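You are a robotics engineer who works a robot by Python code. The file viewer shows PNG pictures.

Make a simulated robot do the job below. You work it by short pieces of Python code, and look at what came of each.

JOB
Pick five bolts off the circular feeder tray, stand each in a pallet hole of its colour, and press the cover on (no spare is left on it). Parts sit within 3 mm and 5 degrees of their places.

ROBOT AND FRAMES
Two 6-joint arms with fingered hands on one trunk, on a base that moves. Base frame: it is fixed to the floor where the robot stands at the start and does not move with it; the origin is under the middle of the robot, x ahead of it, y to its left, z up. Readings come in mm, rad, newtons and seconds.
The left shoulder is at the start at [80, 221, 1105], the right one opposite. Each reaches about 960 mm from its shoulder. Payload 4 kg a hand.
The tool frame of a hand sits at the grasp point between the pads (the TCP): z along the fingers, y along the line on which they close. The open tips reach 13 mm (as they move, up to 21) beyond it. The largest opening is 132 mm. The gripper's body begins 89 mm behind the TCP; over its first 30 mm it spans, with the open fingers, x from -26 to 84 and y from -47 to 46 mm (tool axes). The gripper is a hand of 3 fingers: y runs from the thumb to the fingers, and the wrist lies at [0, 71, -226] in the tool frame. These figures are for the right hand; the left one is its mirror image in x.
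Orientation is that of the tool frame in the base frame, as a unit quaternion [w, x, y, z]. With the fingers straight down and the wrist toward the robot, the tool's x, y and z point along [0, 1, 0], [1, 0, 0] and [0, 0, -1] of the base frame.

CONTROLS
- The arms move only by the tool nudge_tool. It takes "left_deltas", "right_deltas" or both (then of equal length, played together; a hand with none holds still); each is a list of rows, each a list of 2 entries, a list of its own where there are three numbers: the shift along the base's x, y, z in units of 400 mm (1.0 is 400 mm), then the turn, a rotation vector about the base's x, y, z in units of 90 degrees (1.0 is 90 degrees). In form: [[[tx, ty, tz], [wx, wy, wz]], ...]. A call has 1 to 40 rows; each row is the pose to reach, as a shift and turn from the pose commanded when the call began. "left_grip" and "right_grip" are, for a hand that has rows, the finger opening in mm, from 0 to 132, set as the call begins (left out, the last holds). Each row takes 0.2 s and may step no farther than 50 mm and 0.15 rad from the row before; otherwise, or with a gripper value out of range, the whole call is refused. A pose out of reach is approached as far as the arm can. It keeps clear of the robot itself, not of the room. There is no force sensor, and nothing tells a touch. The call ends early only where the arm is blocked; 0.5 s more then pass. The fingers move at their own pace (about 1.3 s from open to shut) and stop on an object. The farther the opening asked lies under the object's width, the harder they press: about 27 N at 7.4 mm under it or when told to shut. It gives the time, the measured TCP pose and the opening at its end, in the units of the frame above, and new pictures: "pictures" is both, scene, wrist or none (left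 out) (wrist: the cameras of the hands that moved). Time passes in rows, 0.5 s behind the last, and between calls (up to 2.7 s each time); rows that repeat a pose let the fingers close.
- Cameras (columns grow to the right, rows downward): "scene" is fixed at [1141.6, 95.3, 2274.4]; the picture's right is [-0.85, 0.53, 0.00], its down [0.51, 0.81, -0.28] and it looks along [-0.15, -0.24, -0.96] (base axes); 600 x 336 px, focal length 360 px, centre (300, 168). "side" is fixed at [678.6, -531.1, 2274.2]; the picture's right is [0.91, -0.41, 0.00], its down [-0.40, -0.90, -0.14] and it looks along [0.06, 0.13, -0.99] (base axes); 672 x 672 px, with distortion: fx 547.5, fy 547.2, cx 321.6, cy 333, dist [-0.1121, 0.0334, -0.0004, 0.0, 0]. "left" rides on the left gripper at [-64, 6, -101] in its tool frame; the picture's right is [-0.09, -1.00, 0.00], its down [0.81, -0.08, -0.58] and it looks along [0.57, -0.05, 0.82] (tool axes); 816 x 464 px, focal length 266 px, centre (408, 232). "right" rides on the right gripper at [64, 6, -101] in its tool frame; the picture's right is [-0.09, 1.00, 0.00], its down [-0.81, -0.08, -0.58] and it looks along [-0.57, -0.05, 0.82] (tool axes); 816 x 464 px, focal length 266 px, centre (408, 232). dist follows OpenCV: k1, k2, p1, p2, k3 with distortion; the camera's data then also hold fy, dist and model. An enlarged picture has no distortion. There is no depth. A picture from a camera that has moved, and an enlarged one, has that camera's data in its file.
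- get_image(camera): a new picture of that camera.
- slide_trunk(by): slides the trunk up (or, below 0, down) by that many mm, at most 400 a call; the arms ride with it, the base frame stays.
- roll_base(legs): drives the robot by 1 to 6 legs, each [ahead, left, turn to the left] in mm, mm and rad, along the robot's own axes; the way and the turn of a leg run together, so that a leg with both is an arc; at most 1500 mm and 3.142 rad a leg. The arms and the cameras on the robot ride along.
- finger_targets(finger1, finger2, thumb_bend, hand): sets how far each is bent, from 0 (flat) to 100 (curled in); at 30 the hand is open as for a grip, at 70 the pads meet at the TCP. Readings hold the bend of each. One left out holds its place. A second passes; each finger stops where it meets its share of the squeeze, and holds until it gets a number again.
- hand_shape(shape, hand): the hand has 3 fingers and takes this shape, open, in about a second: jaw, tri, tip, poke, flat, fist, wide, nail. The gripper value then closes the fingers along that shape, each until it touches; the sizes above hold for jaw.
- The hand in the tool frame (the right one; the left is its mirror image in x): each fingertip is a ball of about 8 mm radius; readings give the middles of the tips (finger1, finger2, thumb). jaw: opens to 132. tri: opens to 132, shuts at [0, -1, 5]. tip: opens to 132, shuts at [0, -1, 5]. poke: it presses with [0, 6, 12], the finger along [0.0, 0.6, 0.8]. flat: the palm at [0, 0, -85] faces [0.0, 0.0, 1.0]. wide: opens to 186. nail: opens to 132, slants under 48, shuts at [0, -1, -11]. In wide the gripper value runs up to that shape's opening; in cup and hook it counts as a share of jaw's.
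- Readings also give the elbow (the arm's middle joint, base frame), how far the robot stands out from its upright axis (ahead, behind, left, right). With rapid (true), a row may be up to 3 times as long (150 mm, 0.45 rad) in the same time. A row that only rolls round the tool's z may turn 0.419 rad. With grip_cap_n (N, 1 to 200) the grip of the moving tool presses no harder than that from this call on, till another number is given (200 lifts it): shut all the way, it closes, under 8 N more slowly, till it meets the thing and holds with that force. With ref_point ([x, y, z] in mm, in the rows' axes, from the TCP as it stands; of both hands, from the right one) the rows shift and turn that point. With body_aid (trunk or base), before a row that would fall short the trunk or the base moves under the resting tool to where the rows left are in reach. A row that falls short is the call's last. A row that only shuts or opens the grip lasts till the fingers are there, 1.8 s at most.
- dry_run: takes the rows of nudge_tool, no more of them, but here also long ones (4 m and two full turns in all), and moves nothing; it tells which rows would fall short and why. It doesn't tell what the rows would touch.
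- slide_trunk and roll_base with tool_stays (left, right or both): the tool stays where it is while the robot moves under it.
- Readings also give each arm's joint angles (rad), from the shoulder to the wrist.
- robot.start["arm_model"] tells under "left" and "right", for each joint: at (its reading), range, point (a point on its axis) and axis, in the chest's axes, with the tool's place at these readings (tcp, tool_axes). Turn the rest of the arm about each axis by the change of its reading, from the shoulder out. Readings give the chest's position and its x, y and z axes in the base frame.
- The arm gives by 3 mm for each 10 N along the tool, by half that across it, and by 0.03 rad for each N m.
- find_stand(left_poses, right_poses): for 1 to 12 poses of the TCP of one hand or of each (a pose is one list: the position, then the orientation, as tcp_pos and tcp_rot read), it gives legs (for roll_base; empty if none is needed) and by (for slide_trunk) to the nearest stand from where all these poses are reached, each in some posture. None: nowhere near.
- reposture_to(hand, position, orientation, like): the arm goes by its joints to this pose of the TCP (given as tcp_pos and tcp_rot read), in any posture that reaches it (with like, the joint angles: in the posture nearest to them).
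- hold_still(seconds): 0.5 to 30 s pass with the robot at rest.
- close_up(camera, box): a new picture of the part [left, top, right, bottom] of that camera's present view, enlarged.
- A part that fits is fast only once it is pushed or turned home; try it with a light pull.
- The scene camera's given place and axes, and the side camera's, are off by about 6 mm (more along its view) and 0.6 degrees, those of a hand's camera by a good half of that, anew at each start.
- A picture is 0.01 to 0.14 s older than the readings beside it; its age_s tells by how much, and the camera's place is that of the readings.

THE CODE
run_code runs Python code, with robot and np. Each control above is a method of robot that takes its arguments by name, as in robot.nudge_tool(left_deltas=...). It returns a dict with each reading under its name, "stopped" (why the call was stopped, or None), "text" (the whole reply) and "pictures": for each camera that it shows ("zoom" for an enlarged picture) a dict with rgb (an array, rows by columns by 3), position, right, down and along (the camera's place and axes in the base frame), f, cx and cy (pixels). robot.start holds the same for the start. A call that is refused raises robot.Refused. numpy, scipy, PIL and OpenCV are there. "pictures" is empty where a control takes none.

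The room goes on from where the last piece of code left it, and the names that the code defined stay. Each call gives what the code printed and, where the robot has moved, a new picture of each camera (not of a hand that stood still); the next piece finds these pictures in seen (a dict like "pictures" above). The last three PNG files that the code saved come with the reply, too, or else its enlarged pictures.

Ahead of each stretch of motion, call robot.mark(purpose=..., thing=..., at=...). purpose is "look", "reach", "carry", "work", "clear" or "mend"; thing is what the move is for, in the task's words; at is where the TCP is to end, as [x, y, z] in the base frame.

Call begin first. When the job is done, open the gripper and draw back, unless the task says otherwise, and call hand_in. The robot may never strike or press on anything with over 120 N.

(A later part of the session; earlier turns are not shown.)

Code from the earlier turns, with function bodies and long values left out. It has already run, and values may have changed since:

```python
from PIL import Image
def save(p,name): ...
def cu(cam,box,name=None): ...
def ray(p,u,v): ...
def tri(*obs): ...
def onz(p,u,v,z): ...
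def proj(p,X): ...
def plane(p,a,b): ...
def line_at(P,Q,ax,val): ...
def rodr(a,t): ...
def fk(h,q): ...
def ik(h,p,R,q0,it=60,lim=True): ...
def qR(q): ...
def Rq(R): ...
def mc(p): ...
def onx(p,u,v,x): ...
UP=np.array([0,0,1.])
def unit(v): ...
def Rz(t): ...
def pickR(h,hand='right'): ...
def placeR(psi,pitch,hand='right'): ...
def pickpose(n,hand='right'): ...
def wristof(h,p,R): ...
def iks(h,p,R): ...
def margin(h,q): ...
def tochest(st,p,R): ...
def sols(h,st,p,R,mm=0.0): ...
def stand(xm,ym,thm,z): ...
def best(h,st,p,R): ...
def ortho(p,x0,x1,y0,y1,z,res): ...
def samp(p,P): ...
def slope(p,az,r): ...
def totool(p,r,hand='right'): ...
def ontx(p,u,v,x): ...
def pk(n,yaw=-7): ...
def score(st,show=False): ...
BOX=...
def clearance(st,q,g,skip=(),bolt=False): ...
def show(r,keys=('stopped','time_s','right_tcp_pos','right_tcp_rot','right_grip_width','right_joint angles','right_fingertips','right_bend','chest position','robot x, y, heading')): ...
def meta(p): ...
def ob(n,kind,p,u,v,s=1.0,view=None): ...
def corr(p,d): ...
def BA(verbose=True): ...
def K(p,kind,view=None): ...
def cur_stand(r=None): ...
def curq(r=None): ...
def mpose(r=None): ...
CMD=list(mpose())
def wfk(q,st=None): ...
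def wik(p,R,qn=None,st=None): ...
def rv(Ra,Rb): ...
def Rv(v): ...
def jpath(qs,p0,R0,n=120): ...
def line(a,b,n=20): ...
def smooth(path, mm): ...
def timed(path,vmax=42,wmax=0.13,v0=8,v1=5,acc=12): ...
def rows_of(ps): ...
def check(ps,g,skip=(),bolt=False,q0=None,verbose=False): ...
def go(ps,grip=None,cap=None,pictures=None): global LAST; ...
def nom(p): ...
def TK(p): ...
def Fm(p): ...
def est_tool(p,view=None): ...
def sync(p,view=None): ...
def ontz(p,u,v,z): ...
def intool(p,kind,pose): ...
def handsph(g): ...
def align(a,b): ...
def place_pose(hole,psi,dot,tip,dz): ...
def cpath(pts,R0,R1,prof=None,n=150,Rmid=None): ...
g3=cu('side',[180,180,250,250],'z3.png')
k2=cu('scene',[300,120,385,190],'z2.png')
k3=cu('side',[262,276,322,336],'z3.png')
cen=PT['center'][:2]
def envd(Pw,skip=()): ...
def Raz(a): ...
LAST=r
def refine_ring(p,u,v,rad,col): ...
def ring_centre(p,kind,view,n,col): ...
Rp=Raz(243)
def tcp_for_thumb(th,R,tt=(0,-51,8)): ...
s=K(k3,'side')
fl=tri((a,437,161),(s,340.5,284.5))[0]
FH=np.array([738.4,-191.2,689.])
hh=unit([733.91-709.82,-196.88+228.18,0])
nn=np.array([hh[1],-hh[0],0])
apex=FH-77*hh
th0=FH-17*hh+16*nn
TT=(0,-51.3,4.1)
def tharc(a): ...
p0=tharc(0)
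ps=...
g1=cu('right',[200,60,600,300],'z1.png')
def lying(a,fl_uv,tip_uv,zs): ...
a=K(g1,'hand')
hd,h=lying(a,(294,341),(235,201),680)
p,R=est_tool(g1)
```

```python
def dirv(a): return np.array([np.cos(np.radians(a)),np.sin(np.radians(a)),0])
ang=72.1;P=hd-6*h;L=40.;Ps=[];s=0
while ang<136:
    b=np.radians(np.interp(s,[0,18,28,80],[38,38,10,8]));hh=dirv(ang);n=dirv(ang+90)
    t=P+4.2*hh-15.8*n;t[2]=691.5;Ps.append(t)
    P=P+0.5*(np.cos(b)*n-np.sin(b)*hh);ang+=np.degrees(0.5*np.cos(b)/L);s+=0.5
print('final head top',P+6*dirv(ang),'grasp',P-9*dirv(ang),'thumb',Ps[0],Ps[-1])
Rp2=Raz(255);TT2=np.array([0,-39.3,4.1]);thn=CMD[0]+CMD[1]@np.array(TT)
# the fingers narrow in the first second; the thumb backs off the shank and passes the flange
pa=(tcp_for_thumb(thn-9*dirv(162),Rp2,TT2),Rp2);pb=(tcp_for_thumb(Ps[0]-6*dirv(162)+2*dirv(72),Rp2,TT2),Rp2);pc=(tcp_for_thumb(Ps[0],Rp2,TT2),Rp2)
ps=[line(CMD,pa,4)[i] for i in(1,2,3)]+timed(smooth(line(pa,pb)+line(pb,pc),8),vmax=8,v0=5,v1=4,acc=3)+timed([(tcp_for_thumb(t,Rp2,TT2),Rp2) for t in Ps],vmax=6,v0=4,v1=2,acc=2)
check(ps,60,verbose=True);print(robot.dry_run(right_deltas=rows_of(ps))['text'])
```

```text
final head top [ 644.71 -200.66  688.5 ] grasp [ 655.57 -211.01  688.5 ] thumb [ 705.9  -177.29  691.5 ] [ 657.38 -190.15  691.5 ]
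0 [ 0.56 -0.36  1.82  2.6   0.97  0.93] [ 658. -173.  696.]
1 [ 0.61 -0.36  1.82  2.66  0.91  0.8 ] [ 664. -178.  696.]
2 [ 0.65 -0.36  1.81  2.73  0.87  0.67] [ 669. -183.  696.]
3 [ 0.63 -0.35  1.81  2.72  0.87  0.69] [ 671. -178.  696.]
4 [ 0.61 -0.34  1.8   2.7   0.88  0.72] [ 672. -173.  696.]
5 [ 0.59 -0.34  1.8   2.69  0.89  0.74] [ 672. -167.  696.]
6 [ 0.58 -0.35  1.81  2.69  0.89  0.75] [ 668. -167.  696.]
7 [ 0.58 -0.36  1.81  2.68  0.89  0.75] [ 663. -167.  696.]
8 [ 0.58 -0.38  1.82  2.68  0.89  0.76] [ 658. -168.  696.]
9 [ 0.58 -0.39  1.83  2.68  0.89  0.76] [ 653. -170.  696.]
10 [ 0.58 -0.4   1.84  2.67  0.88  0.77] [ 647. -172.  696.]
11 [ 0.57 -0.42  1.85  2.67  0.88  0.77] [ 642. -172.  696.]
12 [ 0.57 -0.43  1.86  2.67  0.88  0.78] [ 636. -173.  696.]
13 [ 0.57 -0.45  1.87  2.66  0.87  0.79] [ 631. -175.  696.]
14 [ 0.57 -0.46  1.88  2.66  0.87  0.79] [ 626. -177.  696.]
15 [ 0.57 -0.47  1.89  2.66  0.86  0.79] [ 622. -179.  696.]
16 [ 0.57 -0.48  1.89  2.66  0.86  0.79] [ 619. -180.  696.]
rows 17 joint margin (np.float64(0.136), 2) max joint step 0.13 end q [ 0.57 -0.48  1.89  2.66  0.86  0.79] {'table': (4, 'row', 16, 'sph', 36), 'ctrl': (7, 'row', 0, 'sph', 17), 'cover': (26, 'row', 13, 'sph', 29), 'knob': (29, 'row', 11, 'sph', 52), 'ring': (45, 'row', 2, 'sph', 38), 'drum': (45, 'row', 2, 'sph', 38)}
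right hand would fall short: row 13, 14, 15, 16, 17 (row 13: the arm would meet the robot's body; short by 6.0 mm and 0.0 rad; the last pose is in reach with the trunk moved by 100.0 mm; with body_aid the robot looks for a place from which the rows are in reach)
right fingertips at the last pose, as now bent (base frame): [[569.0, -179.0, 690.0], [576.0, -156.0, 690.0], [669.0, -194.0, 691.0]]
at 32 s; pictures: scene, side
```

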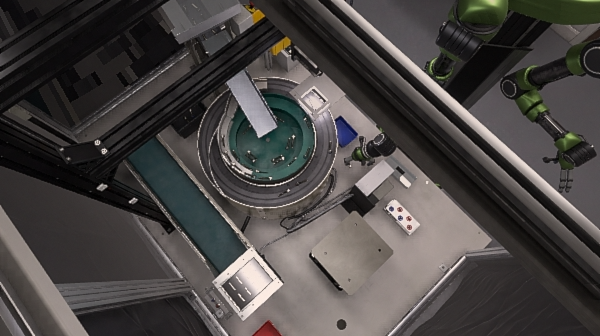

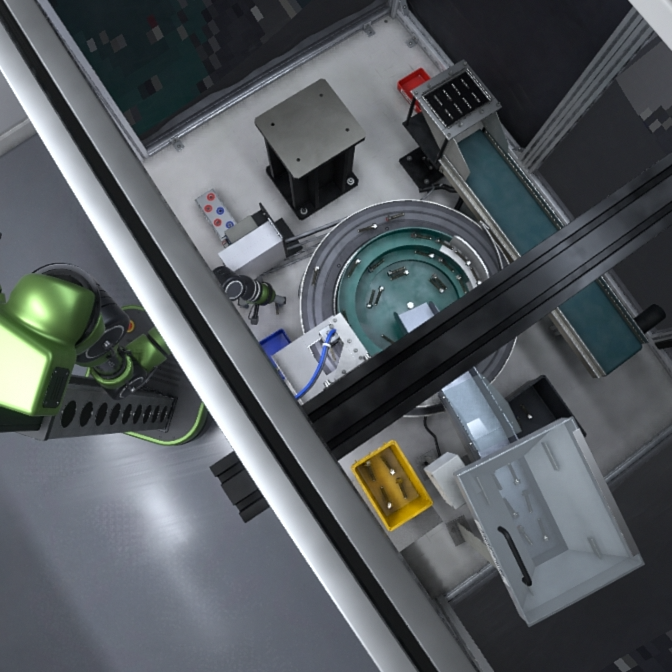

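```python
R2=Raz(252);R2=Rv(-R2[:,0]*np.radians(10))@R2;print('fingers rise' ,R2[2,1])
if R2[2,1]<0: R2=Raz(252);R2=Rv(R2[:,0]*np.radians(10))@R2
def tp_(t,R=R2): return (tcp_for_thumb(t,R,TT),R)
thn[2]=691.5
pa=tp_(thn-8*dirv(162),line(CMD,(CMD[0],R2),3)[1][1]);pb=tp_(Ps[0]-6*dirv(162)+1*dirv(72));pc=tp_(Ps[0])
ps=timed(smooth(line(CMD,pa)+line(pa,pb)+line(pb,pc),6),vmax=9,wmax=0.06,v0=5,v1=4,acc=3)+timed([tp_(t) for t in Ps],vmax=6,v0=4,v1=2,acc=2)
print(np.array([p+R@TT for p,R in ps]).round(1))
check(ps,84);d=robot.dry_run(right_deltas=rows_of(ps))['text'];print(d)
if d.startswith('every row'):
    r=go(ps);g1=cu('right',[200,100,500,340],'z1.png')
```

```text
fingers rise 0.17364817766693033
[[ 701.  -191.3  691.8]
 [ 704.3 -192.4  691.6]
 [ 707.4 -189.9  691.5]
 [ 710.1 -183.1  691.5]
 [ 710.6 -178.   691.5]
 [ 705.9 -177.3  691.5]
 [ 701.3 -177.6  691.5]
 [ 695.9 -178.6  691.5]
 [ 690.5 -180.2  691.5]
 [ 685.2 -181.8  691.5]
 [ 679.7 -182.6  691.5]
 [ 674.2 -183.3  691.5]
 [ 668.8 -184.7  691.5]
 [ 663.6 -186.7  691.5]
 [ 659.7 -188.7  691.5]
 [ 657.4 -190.2  691.5]]
rows 16 joint margin (np.float64(0.027), 4) max joint step 0.11 end q [ 0.63 -0.42  1.91  2.83  1.06  0.66] {'table': (4, 'row', 15, 'sph', 36), 'ctrl': (7, 'row', 0, 'sph', 17), 'cover': (18, 'row', 12, 'sph', 27), 'knob': (31, 'row', 0, 'sph', 52), 'ring': (51, 'row', 2, 'sph', 38), 'drum': (51, 'row', 2, 'sph', 38)}
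every row is in reach
right fingertips at the last pose, as now bent (base frame): [[559.0, -171.0, 708.0], [568.0, -149.0, 708.0], [658.0, -190.0, 691.0]]
t 35.8 stopped None tcp [ 611.1 -174.7  706. ] err [1.1 0.1 1.6] rot err [0.34 0.05 0.33] grip 83.5 q [ 0.65 -0.42  1.91  2.84  1.05  0.64] chest [146.6, -141.8, 1362.6]
at 36 s; pictures: scene, right, side, z1.png
```

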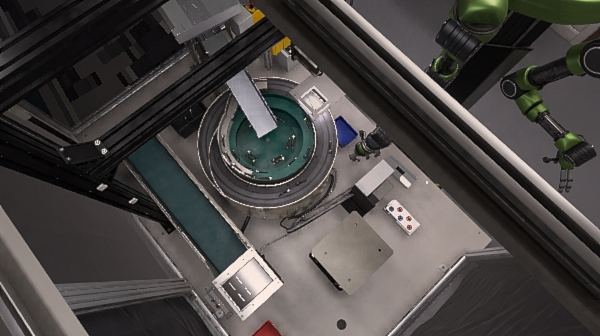

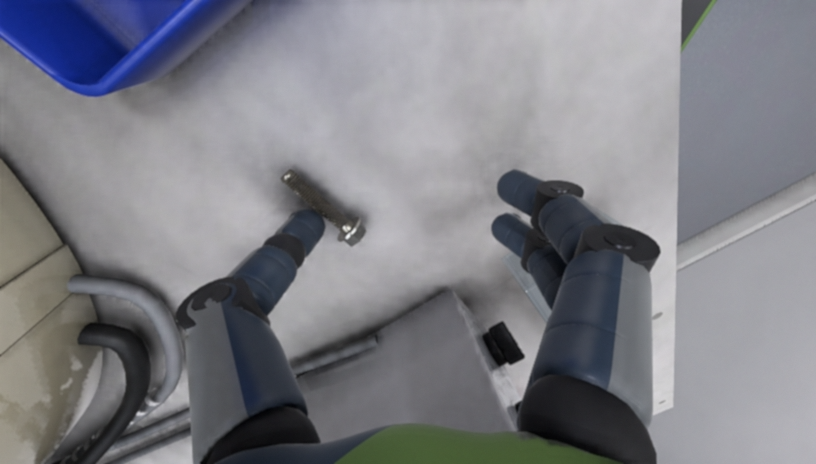

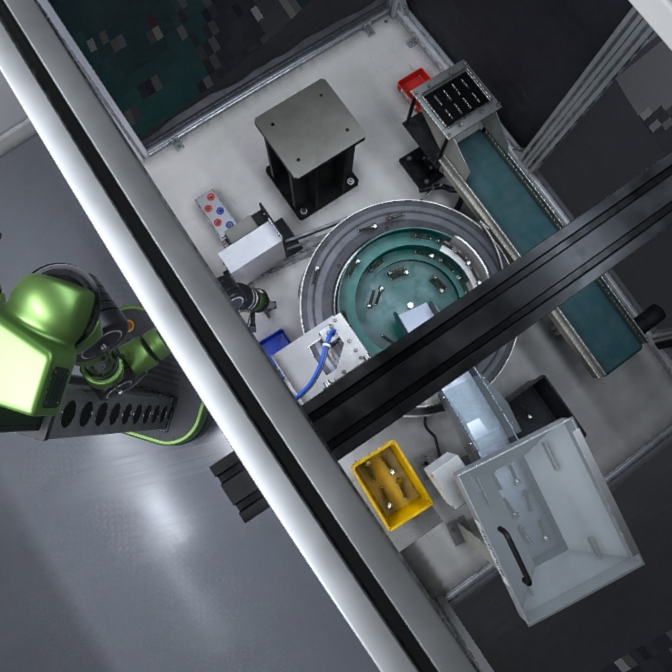

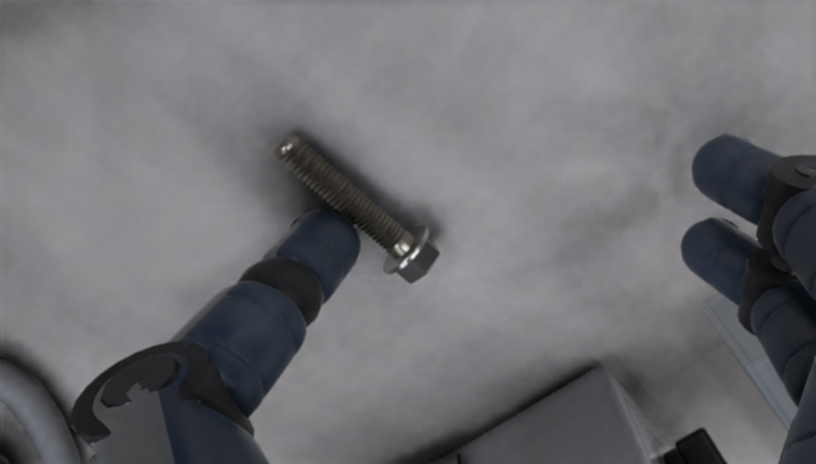

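```python
a=K(g1,'hand');hd,h=lying(a,(407,252),(288,148),680)
p,R=est_tool(g1);print('thumb',p+R@TT,'rel',(hd-(p+R@TT))@h,(hd-(p+R@TT))@np.cross(UP,h))
gp=hd-15*h;print(gp)
A=K(seen['right'],'hand')
print('box foot corner',onz(A,450,289,680),onz(A,380,335,680),'bin',[onz(A,*p,712).round() for p in[(95,95),(130,80),(225,0)]])
for st in(cur_stand(),tuple(np.array(cur_stand())+[0,0,0,60])):
    row=[]
    for az in range(100,170,10):
        q=wik(np.r_[gp[:2],680.],Raz(az),st=st);c=clearance(st,q,36,skip=('table',));n=min(c,key=lambda k:c[k][0]);row.append('%d:%s%d(%d)/%.2f'%(az,n[:2],c[n][0],c[n][1],margin('right',q)))
    print(' '.join(row))
```

```text
flange [ 640.87 -176.99  688.5 ] tip [ 651.55 -214.4   684.1 ] len 39.2 heading 105.9 head top [ 638.87 -169.97  688.5 ]
thumb [ 657.65 -191.06  691.36] rel 25.441520846150752 12.26838413711142
[ 642.98 -184.39  688.5 ]
box foot corner [607.36 -92.3  680.  ] [672.6  -75.56 680.  ] bin [array([ 671., -264.,  712.]), array([ 660., -263.,  712.]), array([ 625., -267.,  712.])]
100:ct-3(47)/-0.25 110:ct-3(47)/-0.15 120:ct-1(47)/-0.10 130:ct1(17)/-0.06 140:ct-5(17)/-0.01 150:ct-11(17)/0.05 160:ct-15(17)/0.13
100:ct-3(47)/-0.25 110:ct-3(47)/-0.16 120:ct-1(47)/-0.06 130:ct1(17)/0.02 140:ct-5(17)/0.11 150:ct-11(17)/0.18 160:ct-15(17)/0.25
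at 36 s; pictures: none, as the robot has not moved
```

```python
BOX['ctrl']=(580,765,-197,-130,668,869)
Rg=Raz(143);FT=np.array([651.55,-214.4,0]);gfin=FT+32*Rg[:,0];g0=gfin+13.7*Rg[:,1]-10*Rg[:,0];print(gfin,g0)
a1=(CMD[0]+[5,0,10],CMD[1]);a2=(CMD[0]+[14,-6,30],Rz(np.radians(-5))@CMD[1])
ps1=[line(CMD,a1,3)[1],a1,line(a1,a2,3)[1],a2]
path=cpath([a2[0],[640,-205,752],[645,-200,740],[g0[0],g0[1],718]],a2[1],Rg,([0,.85,1],[0,.98,1]))
ps2=timed(path,vmax=30,wmax=0.14,v0=12)
check(ps1+ps2,60);d=robot.dry_run(right_deltas=rows_of(ps1+ps2))['text'];print(d)
for z in(700,690,680):print(z,wik(np.r_[g0[:2],z],Rg),wik(np.r_[gfin[:2],z],Rg))
```

```text
[ 625.99 -195.14    0.  ] [ 642.22 -190.22    0.  ]
rows 19 joint margin (np.float64(-0.089), 17) max joint step 0.14 end q [ 0.62 -0.13  1.69  2.67  2.09  2.36] {'table': (11, 'row', 0, 'sph', 36), 'ctrl': (27, 'row', 18, 'sph', 47), 'cover': (25, 'row', 0, 'sph', 34), 'knob': (26, 'row', 18, 'sph', 47), 'bin': (32, 'row', 15, 'sph', 36), 'ring': (57, 'row', 15, 'sph', 50), 'drum': (57, 'row', 15, 'sph', 50), 'plate': (54, 'row', 18, 'sph', 17)}
right hand would fall short: row 17, 18, 19 (row 17: joint 5 at its end (1 is at the shoulder); short by 7.0 mm and 0.122 rad; the last pose is in reach with the trunk moved by 50.0 mm; with body_aid the robot looks for a place from which the rows are in reach)
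right fingertips at the last pose, as now bent (base frame): [[663.0, -144.0, 713.0], [682.0, -159.0, 713.0], [612.0, -232.0, 714.0]]
700 [ 0.62 -0.13  1.63  2.68  2.05  2.39] [ 0.62 -0.17  1.67  2.68  2.04  2.39]
690 [ 0.62 -0.12  1.6   2.69  2.02  2.4 ] [ 0.62 -0.17  1.64  2.69  2.02  2.4 ]
680 [ 0.62 -0.12  1.56  2.7   1.99  2.41] [ 0.62 -0.16  1.6   2.69  1.99  2.41]
at 36 s; pictures: scene, side
```

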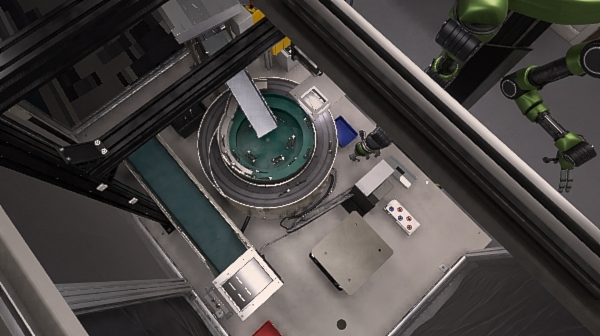

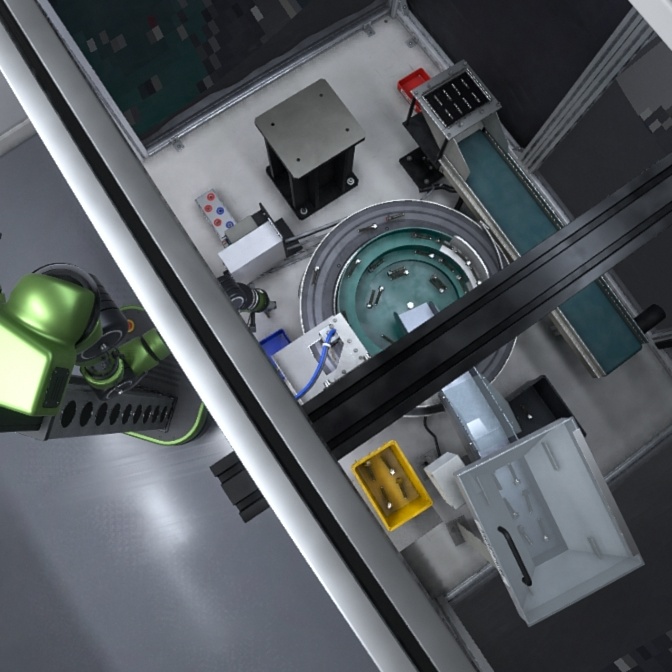

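```python
Rg=Raz(136);gfin=FT+32*Rg[:,0];hd_=np.array([638.87,-169.97,0]);print('head in final frame',Rg.T@(hd_-gfin))
rel=Rg.T@(hd_-gfin);g0=gfin+(rel[1]+8.5+2-24)*Rg[:,1]+(rel[0]-15)*Rg[:,0];print(gfin,g0)
st2=tuple(np.array(cur_stand())+[0,0,0,80])
for z in(720,700,680):print(z,wik(np.r_[g0[:2],z],Rg,st=st2),{k:round(v[0]) for k,v in clearance(st2,wik(np.r_[g0[:2],z],Rg,st=st2),48).items() if v[0]<40})
z0=LAST['chest position'][2];r=robot.slide_trunk(by=80);LAST=r;show(r);CMD[0]=CMD[0]+[0,0,r['chest position'][2]-z0];print(CMD[0]-mpose()[0])
path=cpath([CMD[0],[632,-198,775],[640,-197,748],[g0[0],g0[1],718]],CMD[1],Rg,([0,.88,1],[0,.98,1]))
ps=timed(path,vmax=30,wmax=0.14,v0=8)
check(ps,60);d=robot.dry_run(right_deltas=rows_of(ps))['text'];print(d)
if d.startswith('every row'):
    r=go(ps,grip=47);print(r['right_fingertips'],r['right_bend']);g1=cu('right',[220,110,620,340],'z1.png')
```

```text
head in final frame [ 7.98 23.15  0.  ]
[ 628.53 -192.17    0.  ] [ 640.28 -190.1     0.  ]
720 [ 0.64 -0.07  1.4   2.77  1.92  2.57] {'table': 28, 'ctrl': 21, 'knob': 21}
700 [ 0.64 -0.05  1.31  2.78  1.86  2.59] {'table': 8, 'ctrl': 20, 'knob': 21}
680 [ 0.64 -0.03  1.22  2.79  1.8   2.61] {'table': -12, 'ctrl': 7, 'cover': 39, 'bin': 38, 'knob': 21}
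{'stopped': None, 'time_s': 37.4, 'right_tcp_pos': [611.2, -174.3, 783.8], 'right_tcp_rot': [-0.05, -0.588, 0.804, 0.072], 'right_grip_width': 83.5, 'right_joint angles': [0.644, -0.415, 0.0, 1.906, 2.841, 1.052, 0.642], 'right_fingertips': [[11.9, 50.0, 4.5], [-11.6, 48.8, 4.9], [0.0, -51.3, 4.1]], 'right_bend': [44.0, 45.0, 45.0], 'chest position': [145.4, -139.9, 1442.8], 'robot x, y, heading': [145.6, -140.9, 0.882]}
[-1.19 -0.46  0.85]
rows 17 joint margin (np.float64(0.067), 0) max joint step 0.14 end q [ 0.64 -0.07  1.39  2.77  1.91  2.56] {'ctrl': (21, 'row', 16, 'sph', 47), 'cover': (52, 'row', 1, 'sph', 27), 'knob': (21, 'row', 16, 'sph', 47), 'bin': (41, 'row', 14, 'sph', 36), 'table': (26, 'row', 16, 'sph', 36), 'ring': (54, 'row', 16, 'sph', 17), 'drum': (54, 'row', 16, 'sph', 17), 'plate': (54, 'row', 16, 'sph', 17)}
every row is in reach
right fingertips at the last pose, as now bent (base frame): [[667.0, -146.0, 713.0], [684.0, -164.0, 713.0], [606.0, -227.0, 714.0]]
t 41.3 stopped None tcp [ 640.3 -192.3  718.3] err [ 0.  -2.2  0.3] rot err [-0.   -0.    0.21] grip 46.8 q [ 0.64 -0.08  1.4   2.77  1.91  2.56] chest [146.8, -141.1, 1442.7]
[[11.0, 31.3, -11.4], [-12.4, 31.2, -11.3], [0.0, -32.4, -11.8]] [59.0, 60.0, 48.0]
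at 41 s; pictures: scene, right, left, side, z1.png
```

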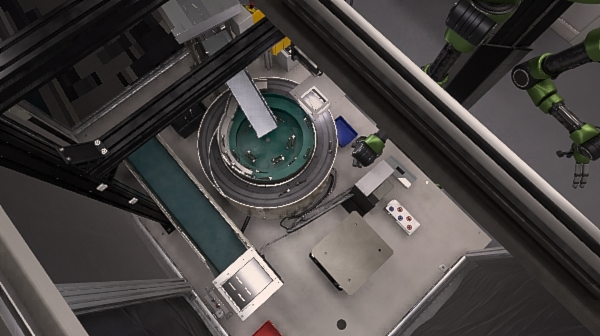

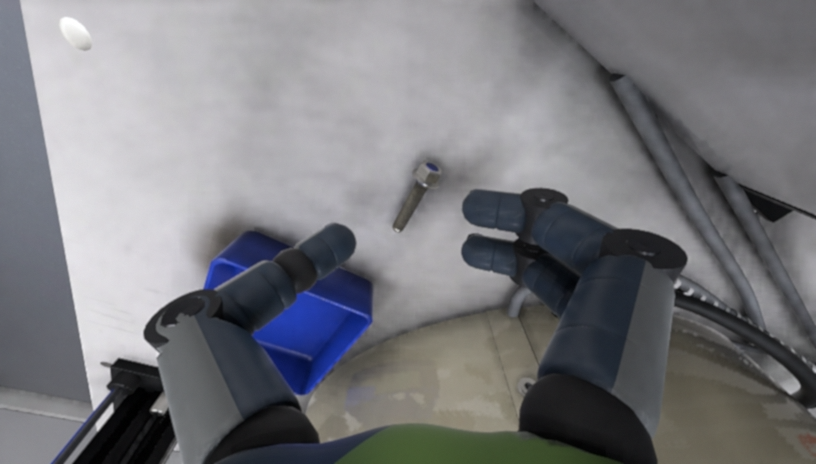

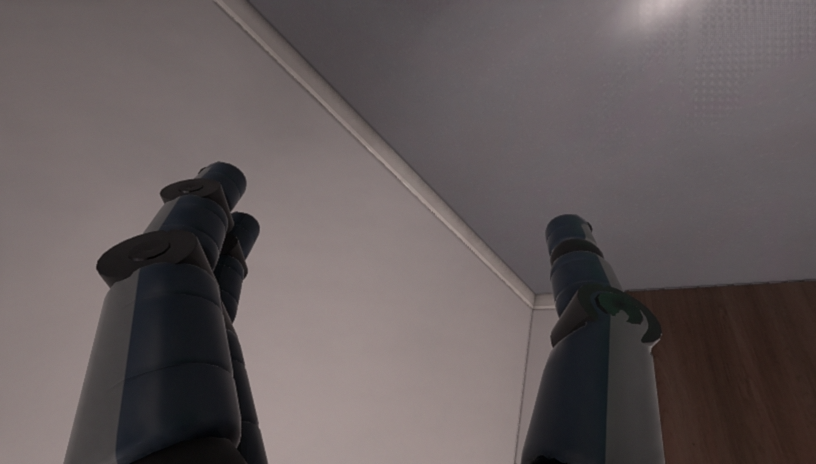

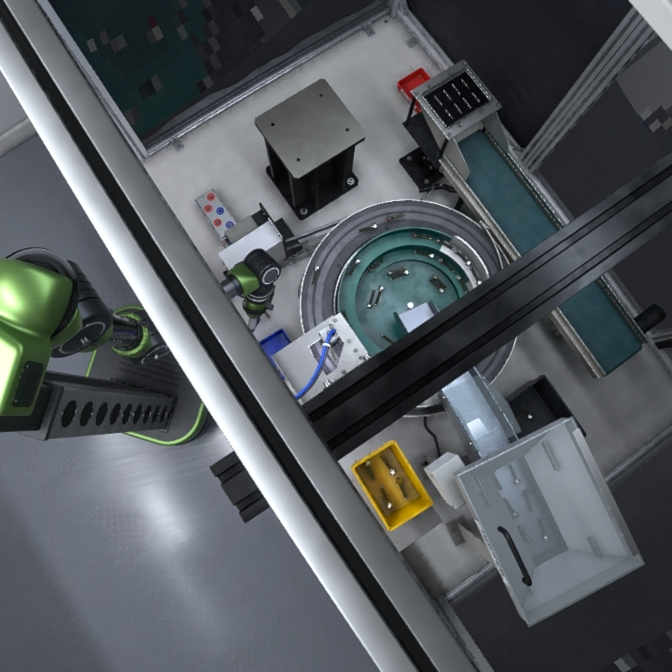

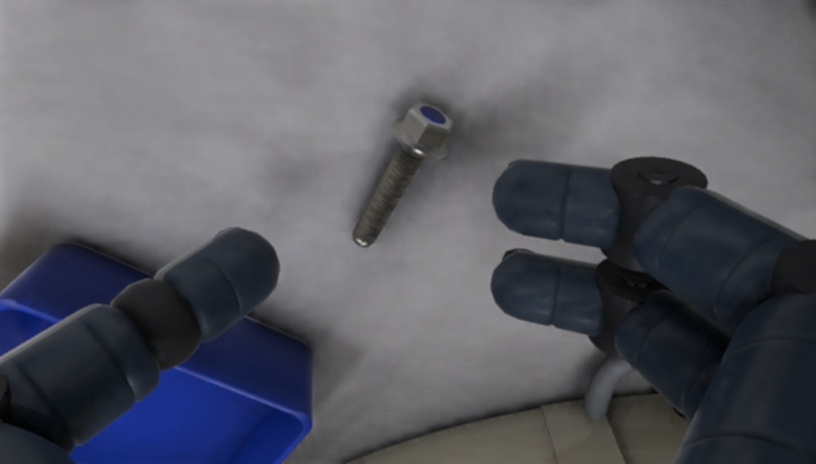

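```python
T=TK(g1);TF=TK(seen['right'])
print('f DIP',ontx(T,657,177,21.5),'f PIP',ontx(TF,638,240,23),'th DIP',ontx(T,158,322,0),'th PIP',ontx(TF,186,315,11),'tips',ontx(T,531,198,12),ontx(T,243,264,0))
a=K(g1,'hand');hd,h=lying(a,(420,137),(363,237),680)
p,R=est_tool(g1);print(p,CMD[0],'head in tool',R.T@(hd-p),R.T@h)
n1=cu('right',[450,175,550,285],'z1.png');n2=cu('right',[290,210,370,275],'z2.png');n3=cu('scene',[345,135,400,175],'z3.png')
```

```text
f DIP [ 21.5   48.89 -23.72] f PIP [ 23.    60.57 -51.71] th DIP [  0.   -44.82 -27.26] th PIP [ 11.   -63.52 -56.22] tips [ 12.    30.89 -11.43] [  0.   -31.52  -9.82]
flange [ 641.42 -175.53  688.5 ] tip [ 652.19 -212.74  684.1 ] len 39.0 heading 106.1 head top [ 639.39 -168.51  688.5 ]
[ 640.84 -189.87  717.47] [ 640.28 -190.1   718.  ] head in tool [15.89 14.36 28.96] [ 0.87  0.5  -0.  ]
at 41 s; pictures: z1.png, z2.png, z3.png
```

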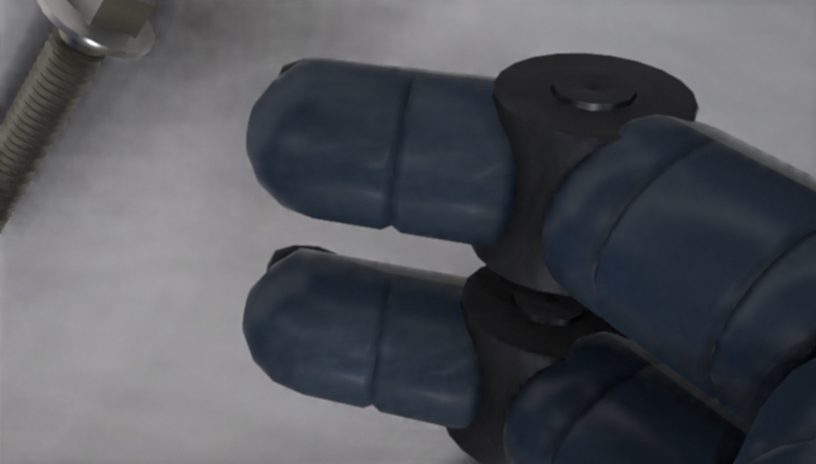

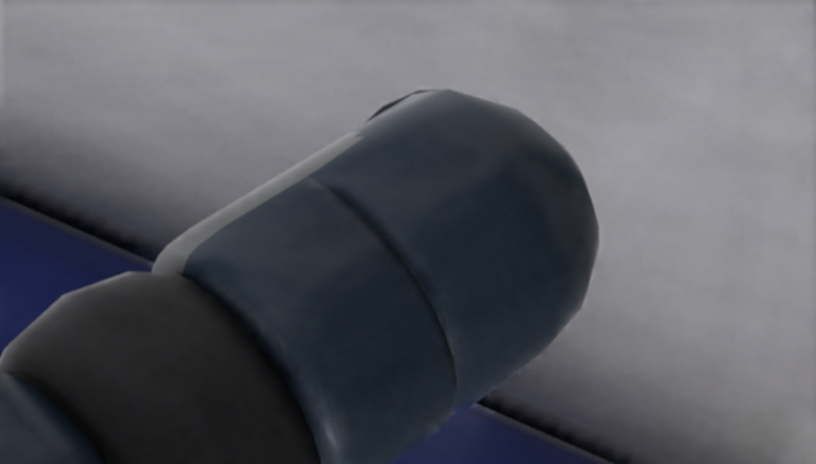

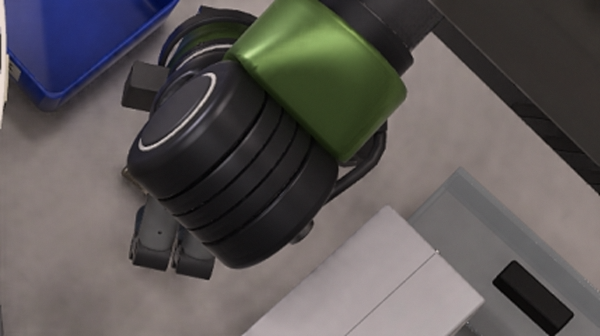

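```python
T=TK(n1)
for x in(5,6,7):print(x,ontx(T,268,266,-12+x),ontx(T,277,249,-12+x),ontx(T,280,72,12+x),ontx(T,284,66,12+x),'th',ontx(TK(n2),420,90,x),ontx(TK(n2),368,117,x))
print('ball',ontx(T,332,141,12),ontx(T,318,325,-12),ontx(TK(n2),462,228,0))
Image.fromarray(np.asarray(g3['rgb'])[180:330,290:440].astype(np.uint8)).resize((900,900),Image.BICUBIC).save('z1.png')
```

```text
5 [-7.   26.88 -5.64] [-7.   28.44 -2.6 ] [17.   27.13 -6.18] [17.   27.76 -4.98] th [  5.   -35.08  -1.89] [  5.   -37.8   -4.67]
6 [-6.   26.6  -6.97] [-6.   28.15 -3.96] [18.   26.72 -8.12] [18.   27.33 -6.94] th [  6.   -34.43  -3.53] [  6.   -37.11  -6.27]
7 [-5.   26.32 -8.3 ] [-5.   27.85 -5.33] [ 19.    26.31 -10.06] [19.   26.91 -8.9 ] th [  7.   -33.79  -5.17] [  7.   -36.42  -7.86]
ball [ 12.    31.24 -11.71] [-12.    31.61 -10.37] [  0.   -31.64 -10.6 ]
at 41 s; pictures: z1.png
```

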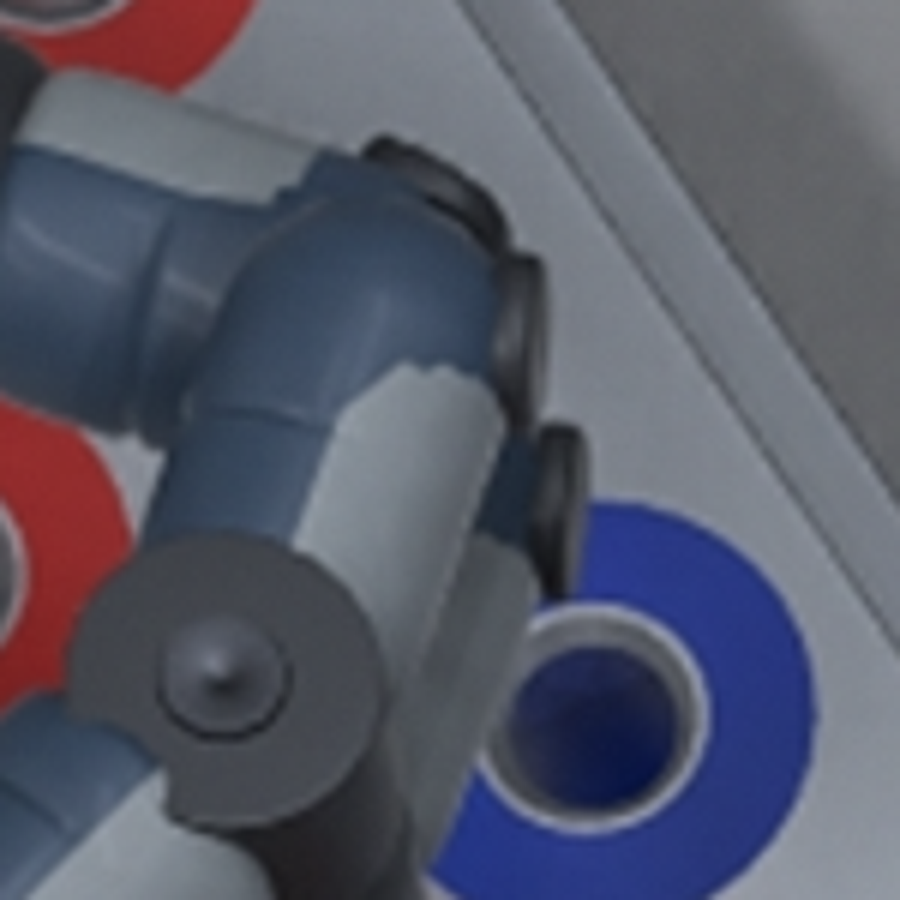

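```python
CMD[0]=CMD[0]+[0.3,-0.6,-0.1]
pd=(np.r_[CMD[0][:2]+0.5*Rg[:2,1],679.8],Rg)
r=go(timed(line(CMD,pd),vmax=16,v0=6,v1=3,acc=5),pictures='wrist')
pf=(pd[0]+Rg@[7,-10,0],Rg)
r=go(timed(line(CMD,pf),vmax=4,v0=3,v1=2,acc=2),grip=21);print(r['right_fingertips'],r['right_bend'])
g1=cu('right',[320,130,520,290],'z1.png')
```

```text
t 42.8 stopped None tcp [ 641.7 -190.4  679.1] err [ 0.8 -0.1 -0.7] rot err [0.15 0.06 0.21] grip 46.8 q [ 0.64 -0.03  1.22  2.78  1.8   2.61] chest [146.7, -141.1, 1442.7]
t 44.1 stopped None tcp [ 628.7 -192.5  679.2] err [-0.2  0.2 -0.6] rot err [ 0.11 -0.04  0.21] grip 20.7 q [ 0.64 -0.06  1.26  2.78  1.8   2.61] chest [146.5, -141.2, 1442.7]
[[13.1, 18.9, -11.4], [-11.6, 18.0, -11.6], [0.6, -18.0, -10.9]] [69.0, 69.0, 48.0]
at 44 s; pictures: scene, right, side, z1.png
```

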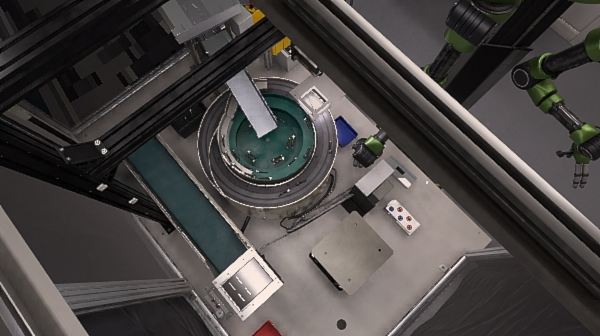

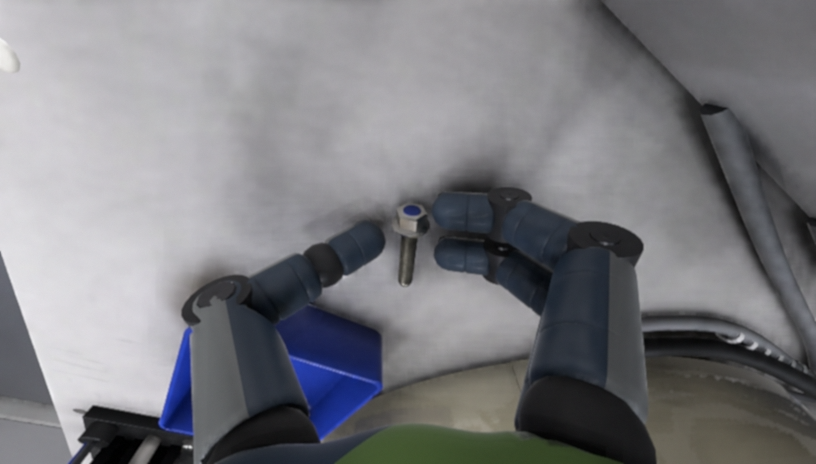

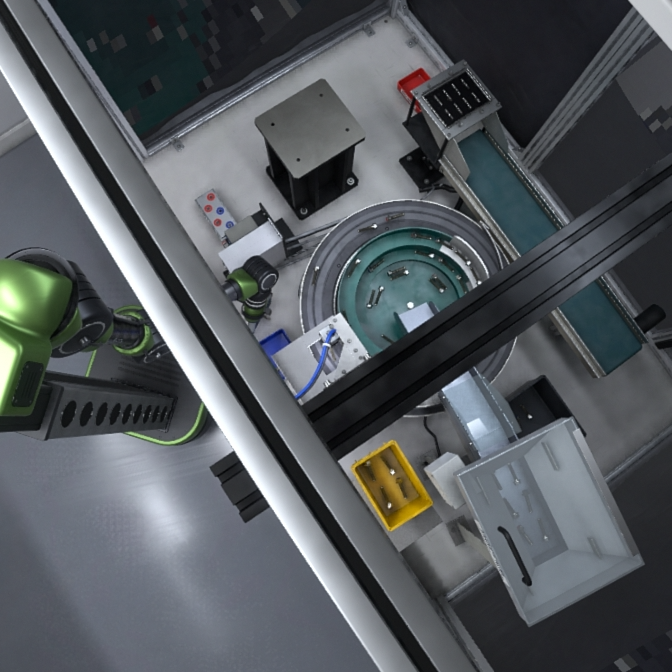

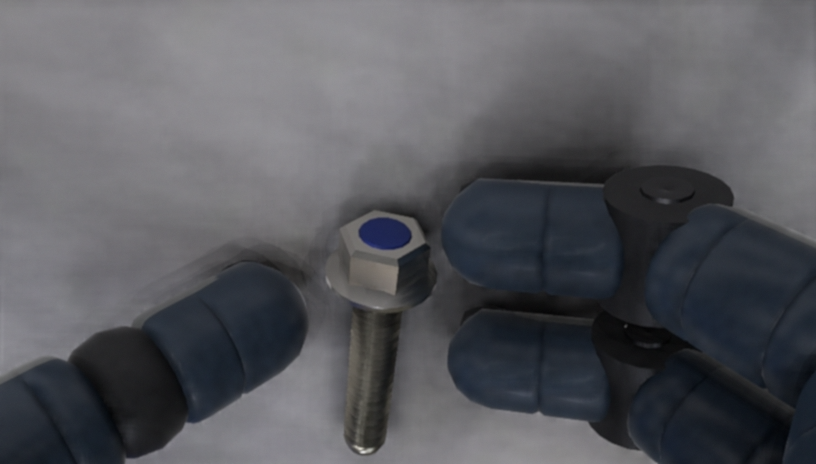

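```python
T=TK(g1);p,R=est_tool(g1);print(p)
for z in(-10,-9,-8):
    A_,B_=onz(T,326,272,z),onz(T,437,274,z);print(z,'dot',onz(T,385,233,z-.8),'flange',(A_+B_)/2,np.linalg.norm(A_-B_).round(2),'tip',onz(T,364,440,z+4.3))
print('balls',ontx(T,497,235,12),ontx(T,497,357,-12),ontx(T,248,319,0))
TF=TK(seen['right']);print('f DIP',ontx(T,667,189,21.5),'f PIP',ontx(TF,605,233,23),'th DIP',ontx(T,128,390,0),'th PIP',ontx(TF,219,295,11))
```

```text
[ 630.3  -192.46  678.4 ]
-10 dot [ 13.23   2.87 -10.8 ] flange [  6.01   1.77 -10.  ] 16.45 tip [-32.56  -4.69  -5.7 ]
-9 dot [12.65  2.84 -9.8 ] flange [ 5.35  1.72 -9.  ] 16.63 tip [-33.57  -4.79  -4.7 ]
-8 dot [12.07  2.8  -8.8 ] flange [ 4.7   1.68 -8.  ] 16.8 tip [-34.58  -4.9   -3.7 ]
balls [ 12.    18.57 -11.77] [-12.    18.85  -9.67] [  0.   -19.29 -10.71]
f DIP [ 21.5   38.47 -19.87] f PIP [ 23.    54.75 -47.84] th DIP [  0.   -34.21 -25.34] th PIP [ 11.   -57.86 -49.16]
at 44 s; pictures: none, as the robot has not moved
```

```python
tg=(CMD[0]+CMD[1]@[-2.5,0.5,3.0],CMD[1])
r=go([line(CMD,tg,3)[1],tg]);print(r['right_fingertips'],r['right_bend'])
g0_=cu('right',[320,150,520,310],'z1.png')
r=go([tg]*2,grip=0,cap=5);print(r['right_fingertips'],r['right_bend'])
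g1=cu('right',[320,150,520,310],'z2.png')
```

```text
t 44.8 stopped None tcp [ 630.6 -192.9  678. ] err [-0.5  1.1  1.2] rot err [ 0.11 -0.04  0.06] grip 21.3 q [ 0.64 -0.05  1.24  2.78  1.79  2.61] chest [145.8, -140.9, 1443.0]
[[13.1, 18.9, -11.4], [-11.3, 18.2, -10.9], [0.6, -18.0, -10.9]] [69.0, 69.0, 48.0]
t 46.2 stopped None tcp [ 631.1 -193.3  677.6] err [0.  0.7 0.8] rot err [ 0.11 -0.04  0.21] grip 6.8 q [ 0.65 -0.05  1.24  2.78  1.79  2.61] chest [146.1, -141.0, 1442.9]
[[12.7, 12.1, -9.3], [-11.8, 7.8, -10.7], [-0.2, -12.8, -13.1]] [72.0, 75.0, 55.0]
at 46 s; pictures: scene, right, side, z1.png, z2.png
```

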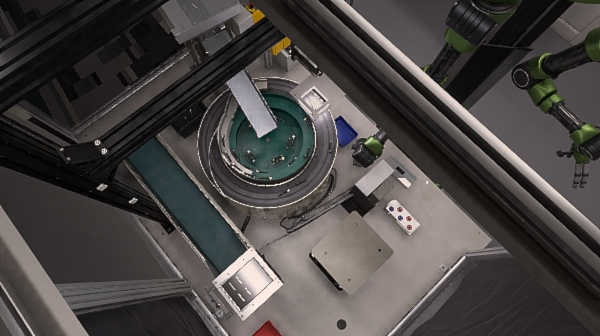

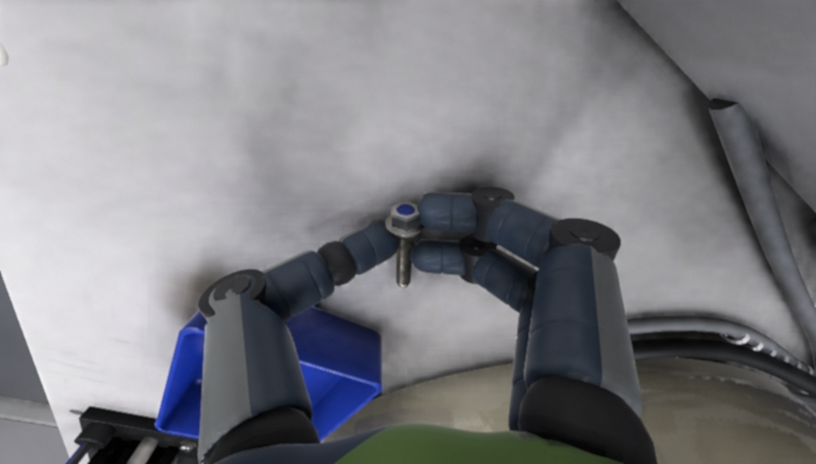

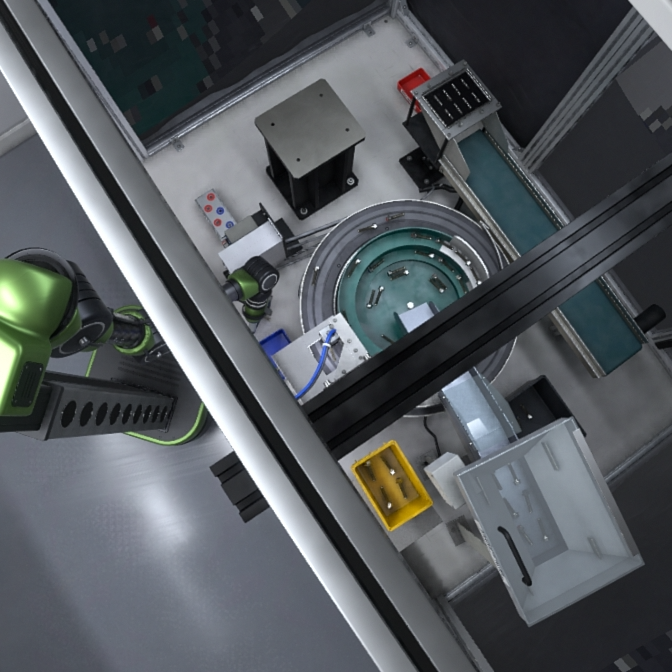

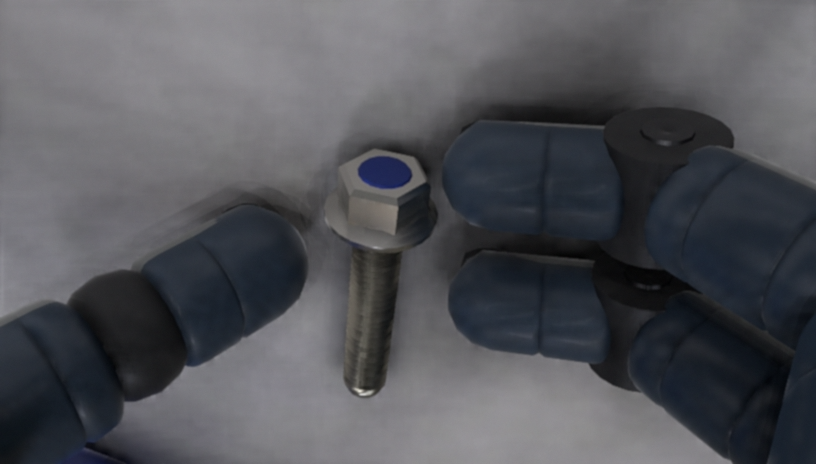

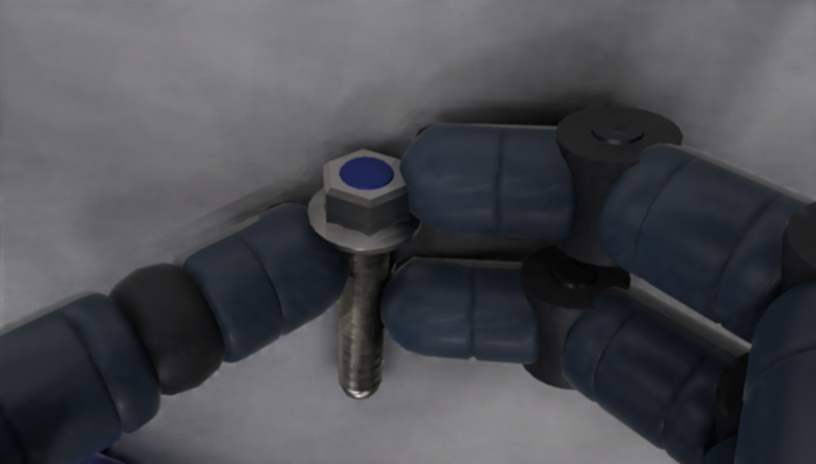

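```python
robot.mark(purpose='carry',thing='blue bolt to its blue pallet hole',at=[655,140,738])
gA=g1
r=go([(CMD[0]+[0,0,z],CMD[1]) for z in(4,10,17,24)]);print(r['right_fingertips'],r['right_bend'])
gB=cu('right',[320,150,520,310],'z1.png')
```

```text
t 47.6 stopped None tcp [ 631.6 -194.8  701.6] err [ 0.5 -0.8  0.8] rot err [ 0.11 -0.04  0.1 ] grip 6.2 q [ 0.65 -0.08  1.35  2.77  1.86  2.58] chest [146.6, -140.7, 1442.9]
[[11.8, 13.0, -10.1], [-11.6, 7.4, -10.8], [0.3, -12.6, -11.9]] [72.0, 75.0, 55.0]
at 48 s; pictures: scene, right, side, z1.png
```

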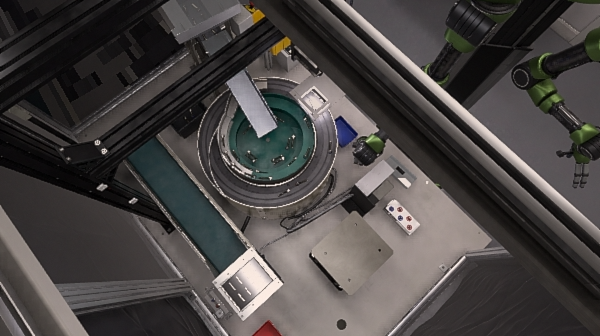

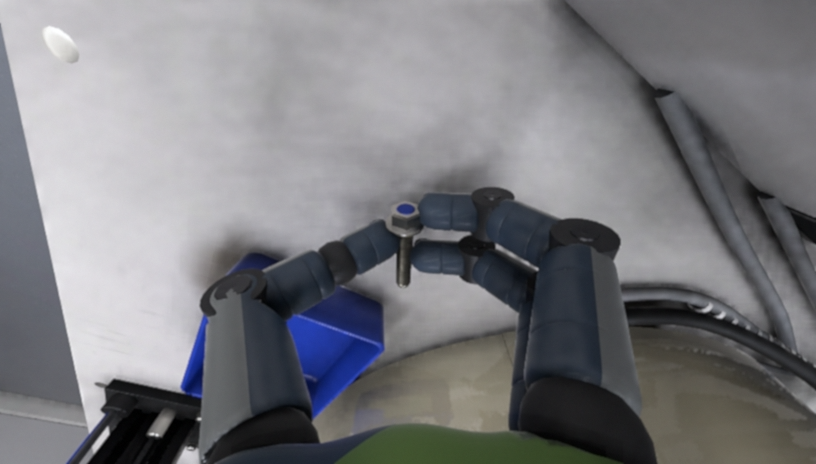

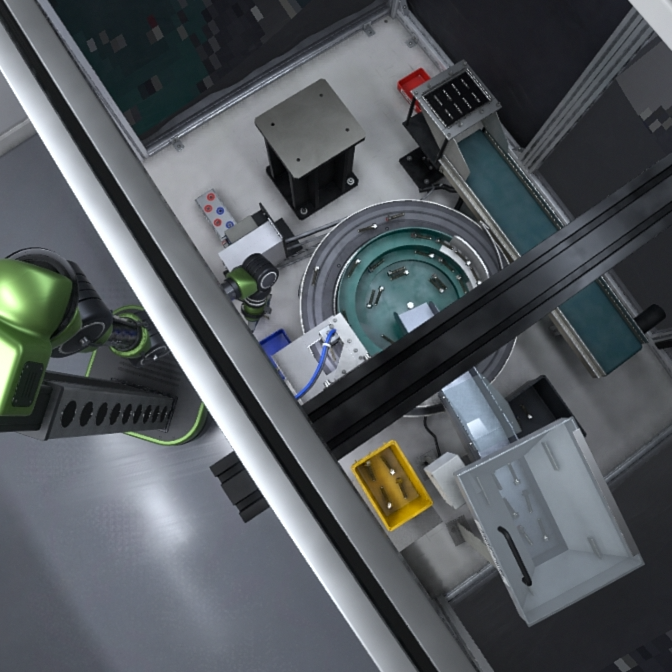

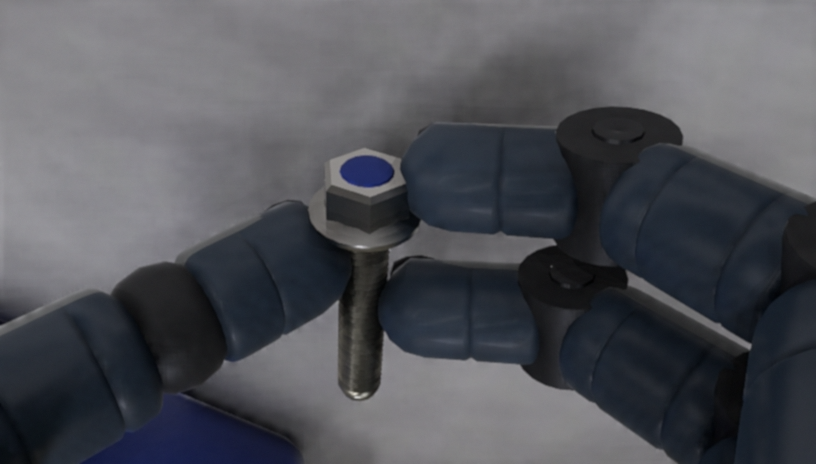

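```python
r=robot.hold_still(seconds=3);LAST=r;print(r['time_s'],r['right_grip_width'],r['right_fingertips'],r['right_bend'])
gC=cu('right',[320,150,520,310],'z1.png')
d=np.abs(np.asarray(gC['rgb']).astype(int)-np.asarray(gB['rgb']).astype(int)).sum(-1)
Image.fromarray(np.clip(d*4,0,255).astype(np.uint8)).save('z2.png')
```

```text
50.6 6.3 [[11.9, 12.1, -10.3], [-11.9, 8.0, -10.7], [-0.2, -11.1, -13.0]] [72.0, 75.0, 55.0]
at 51 s; pictures: scene, side, z1.png, z2.png
```

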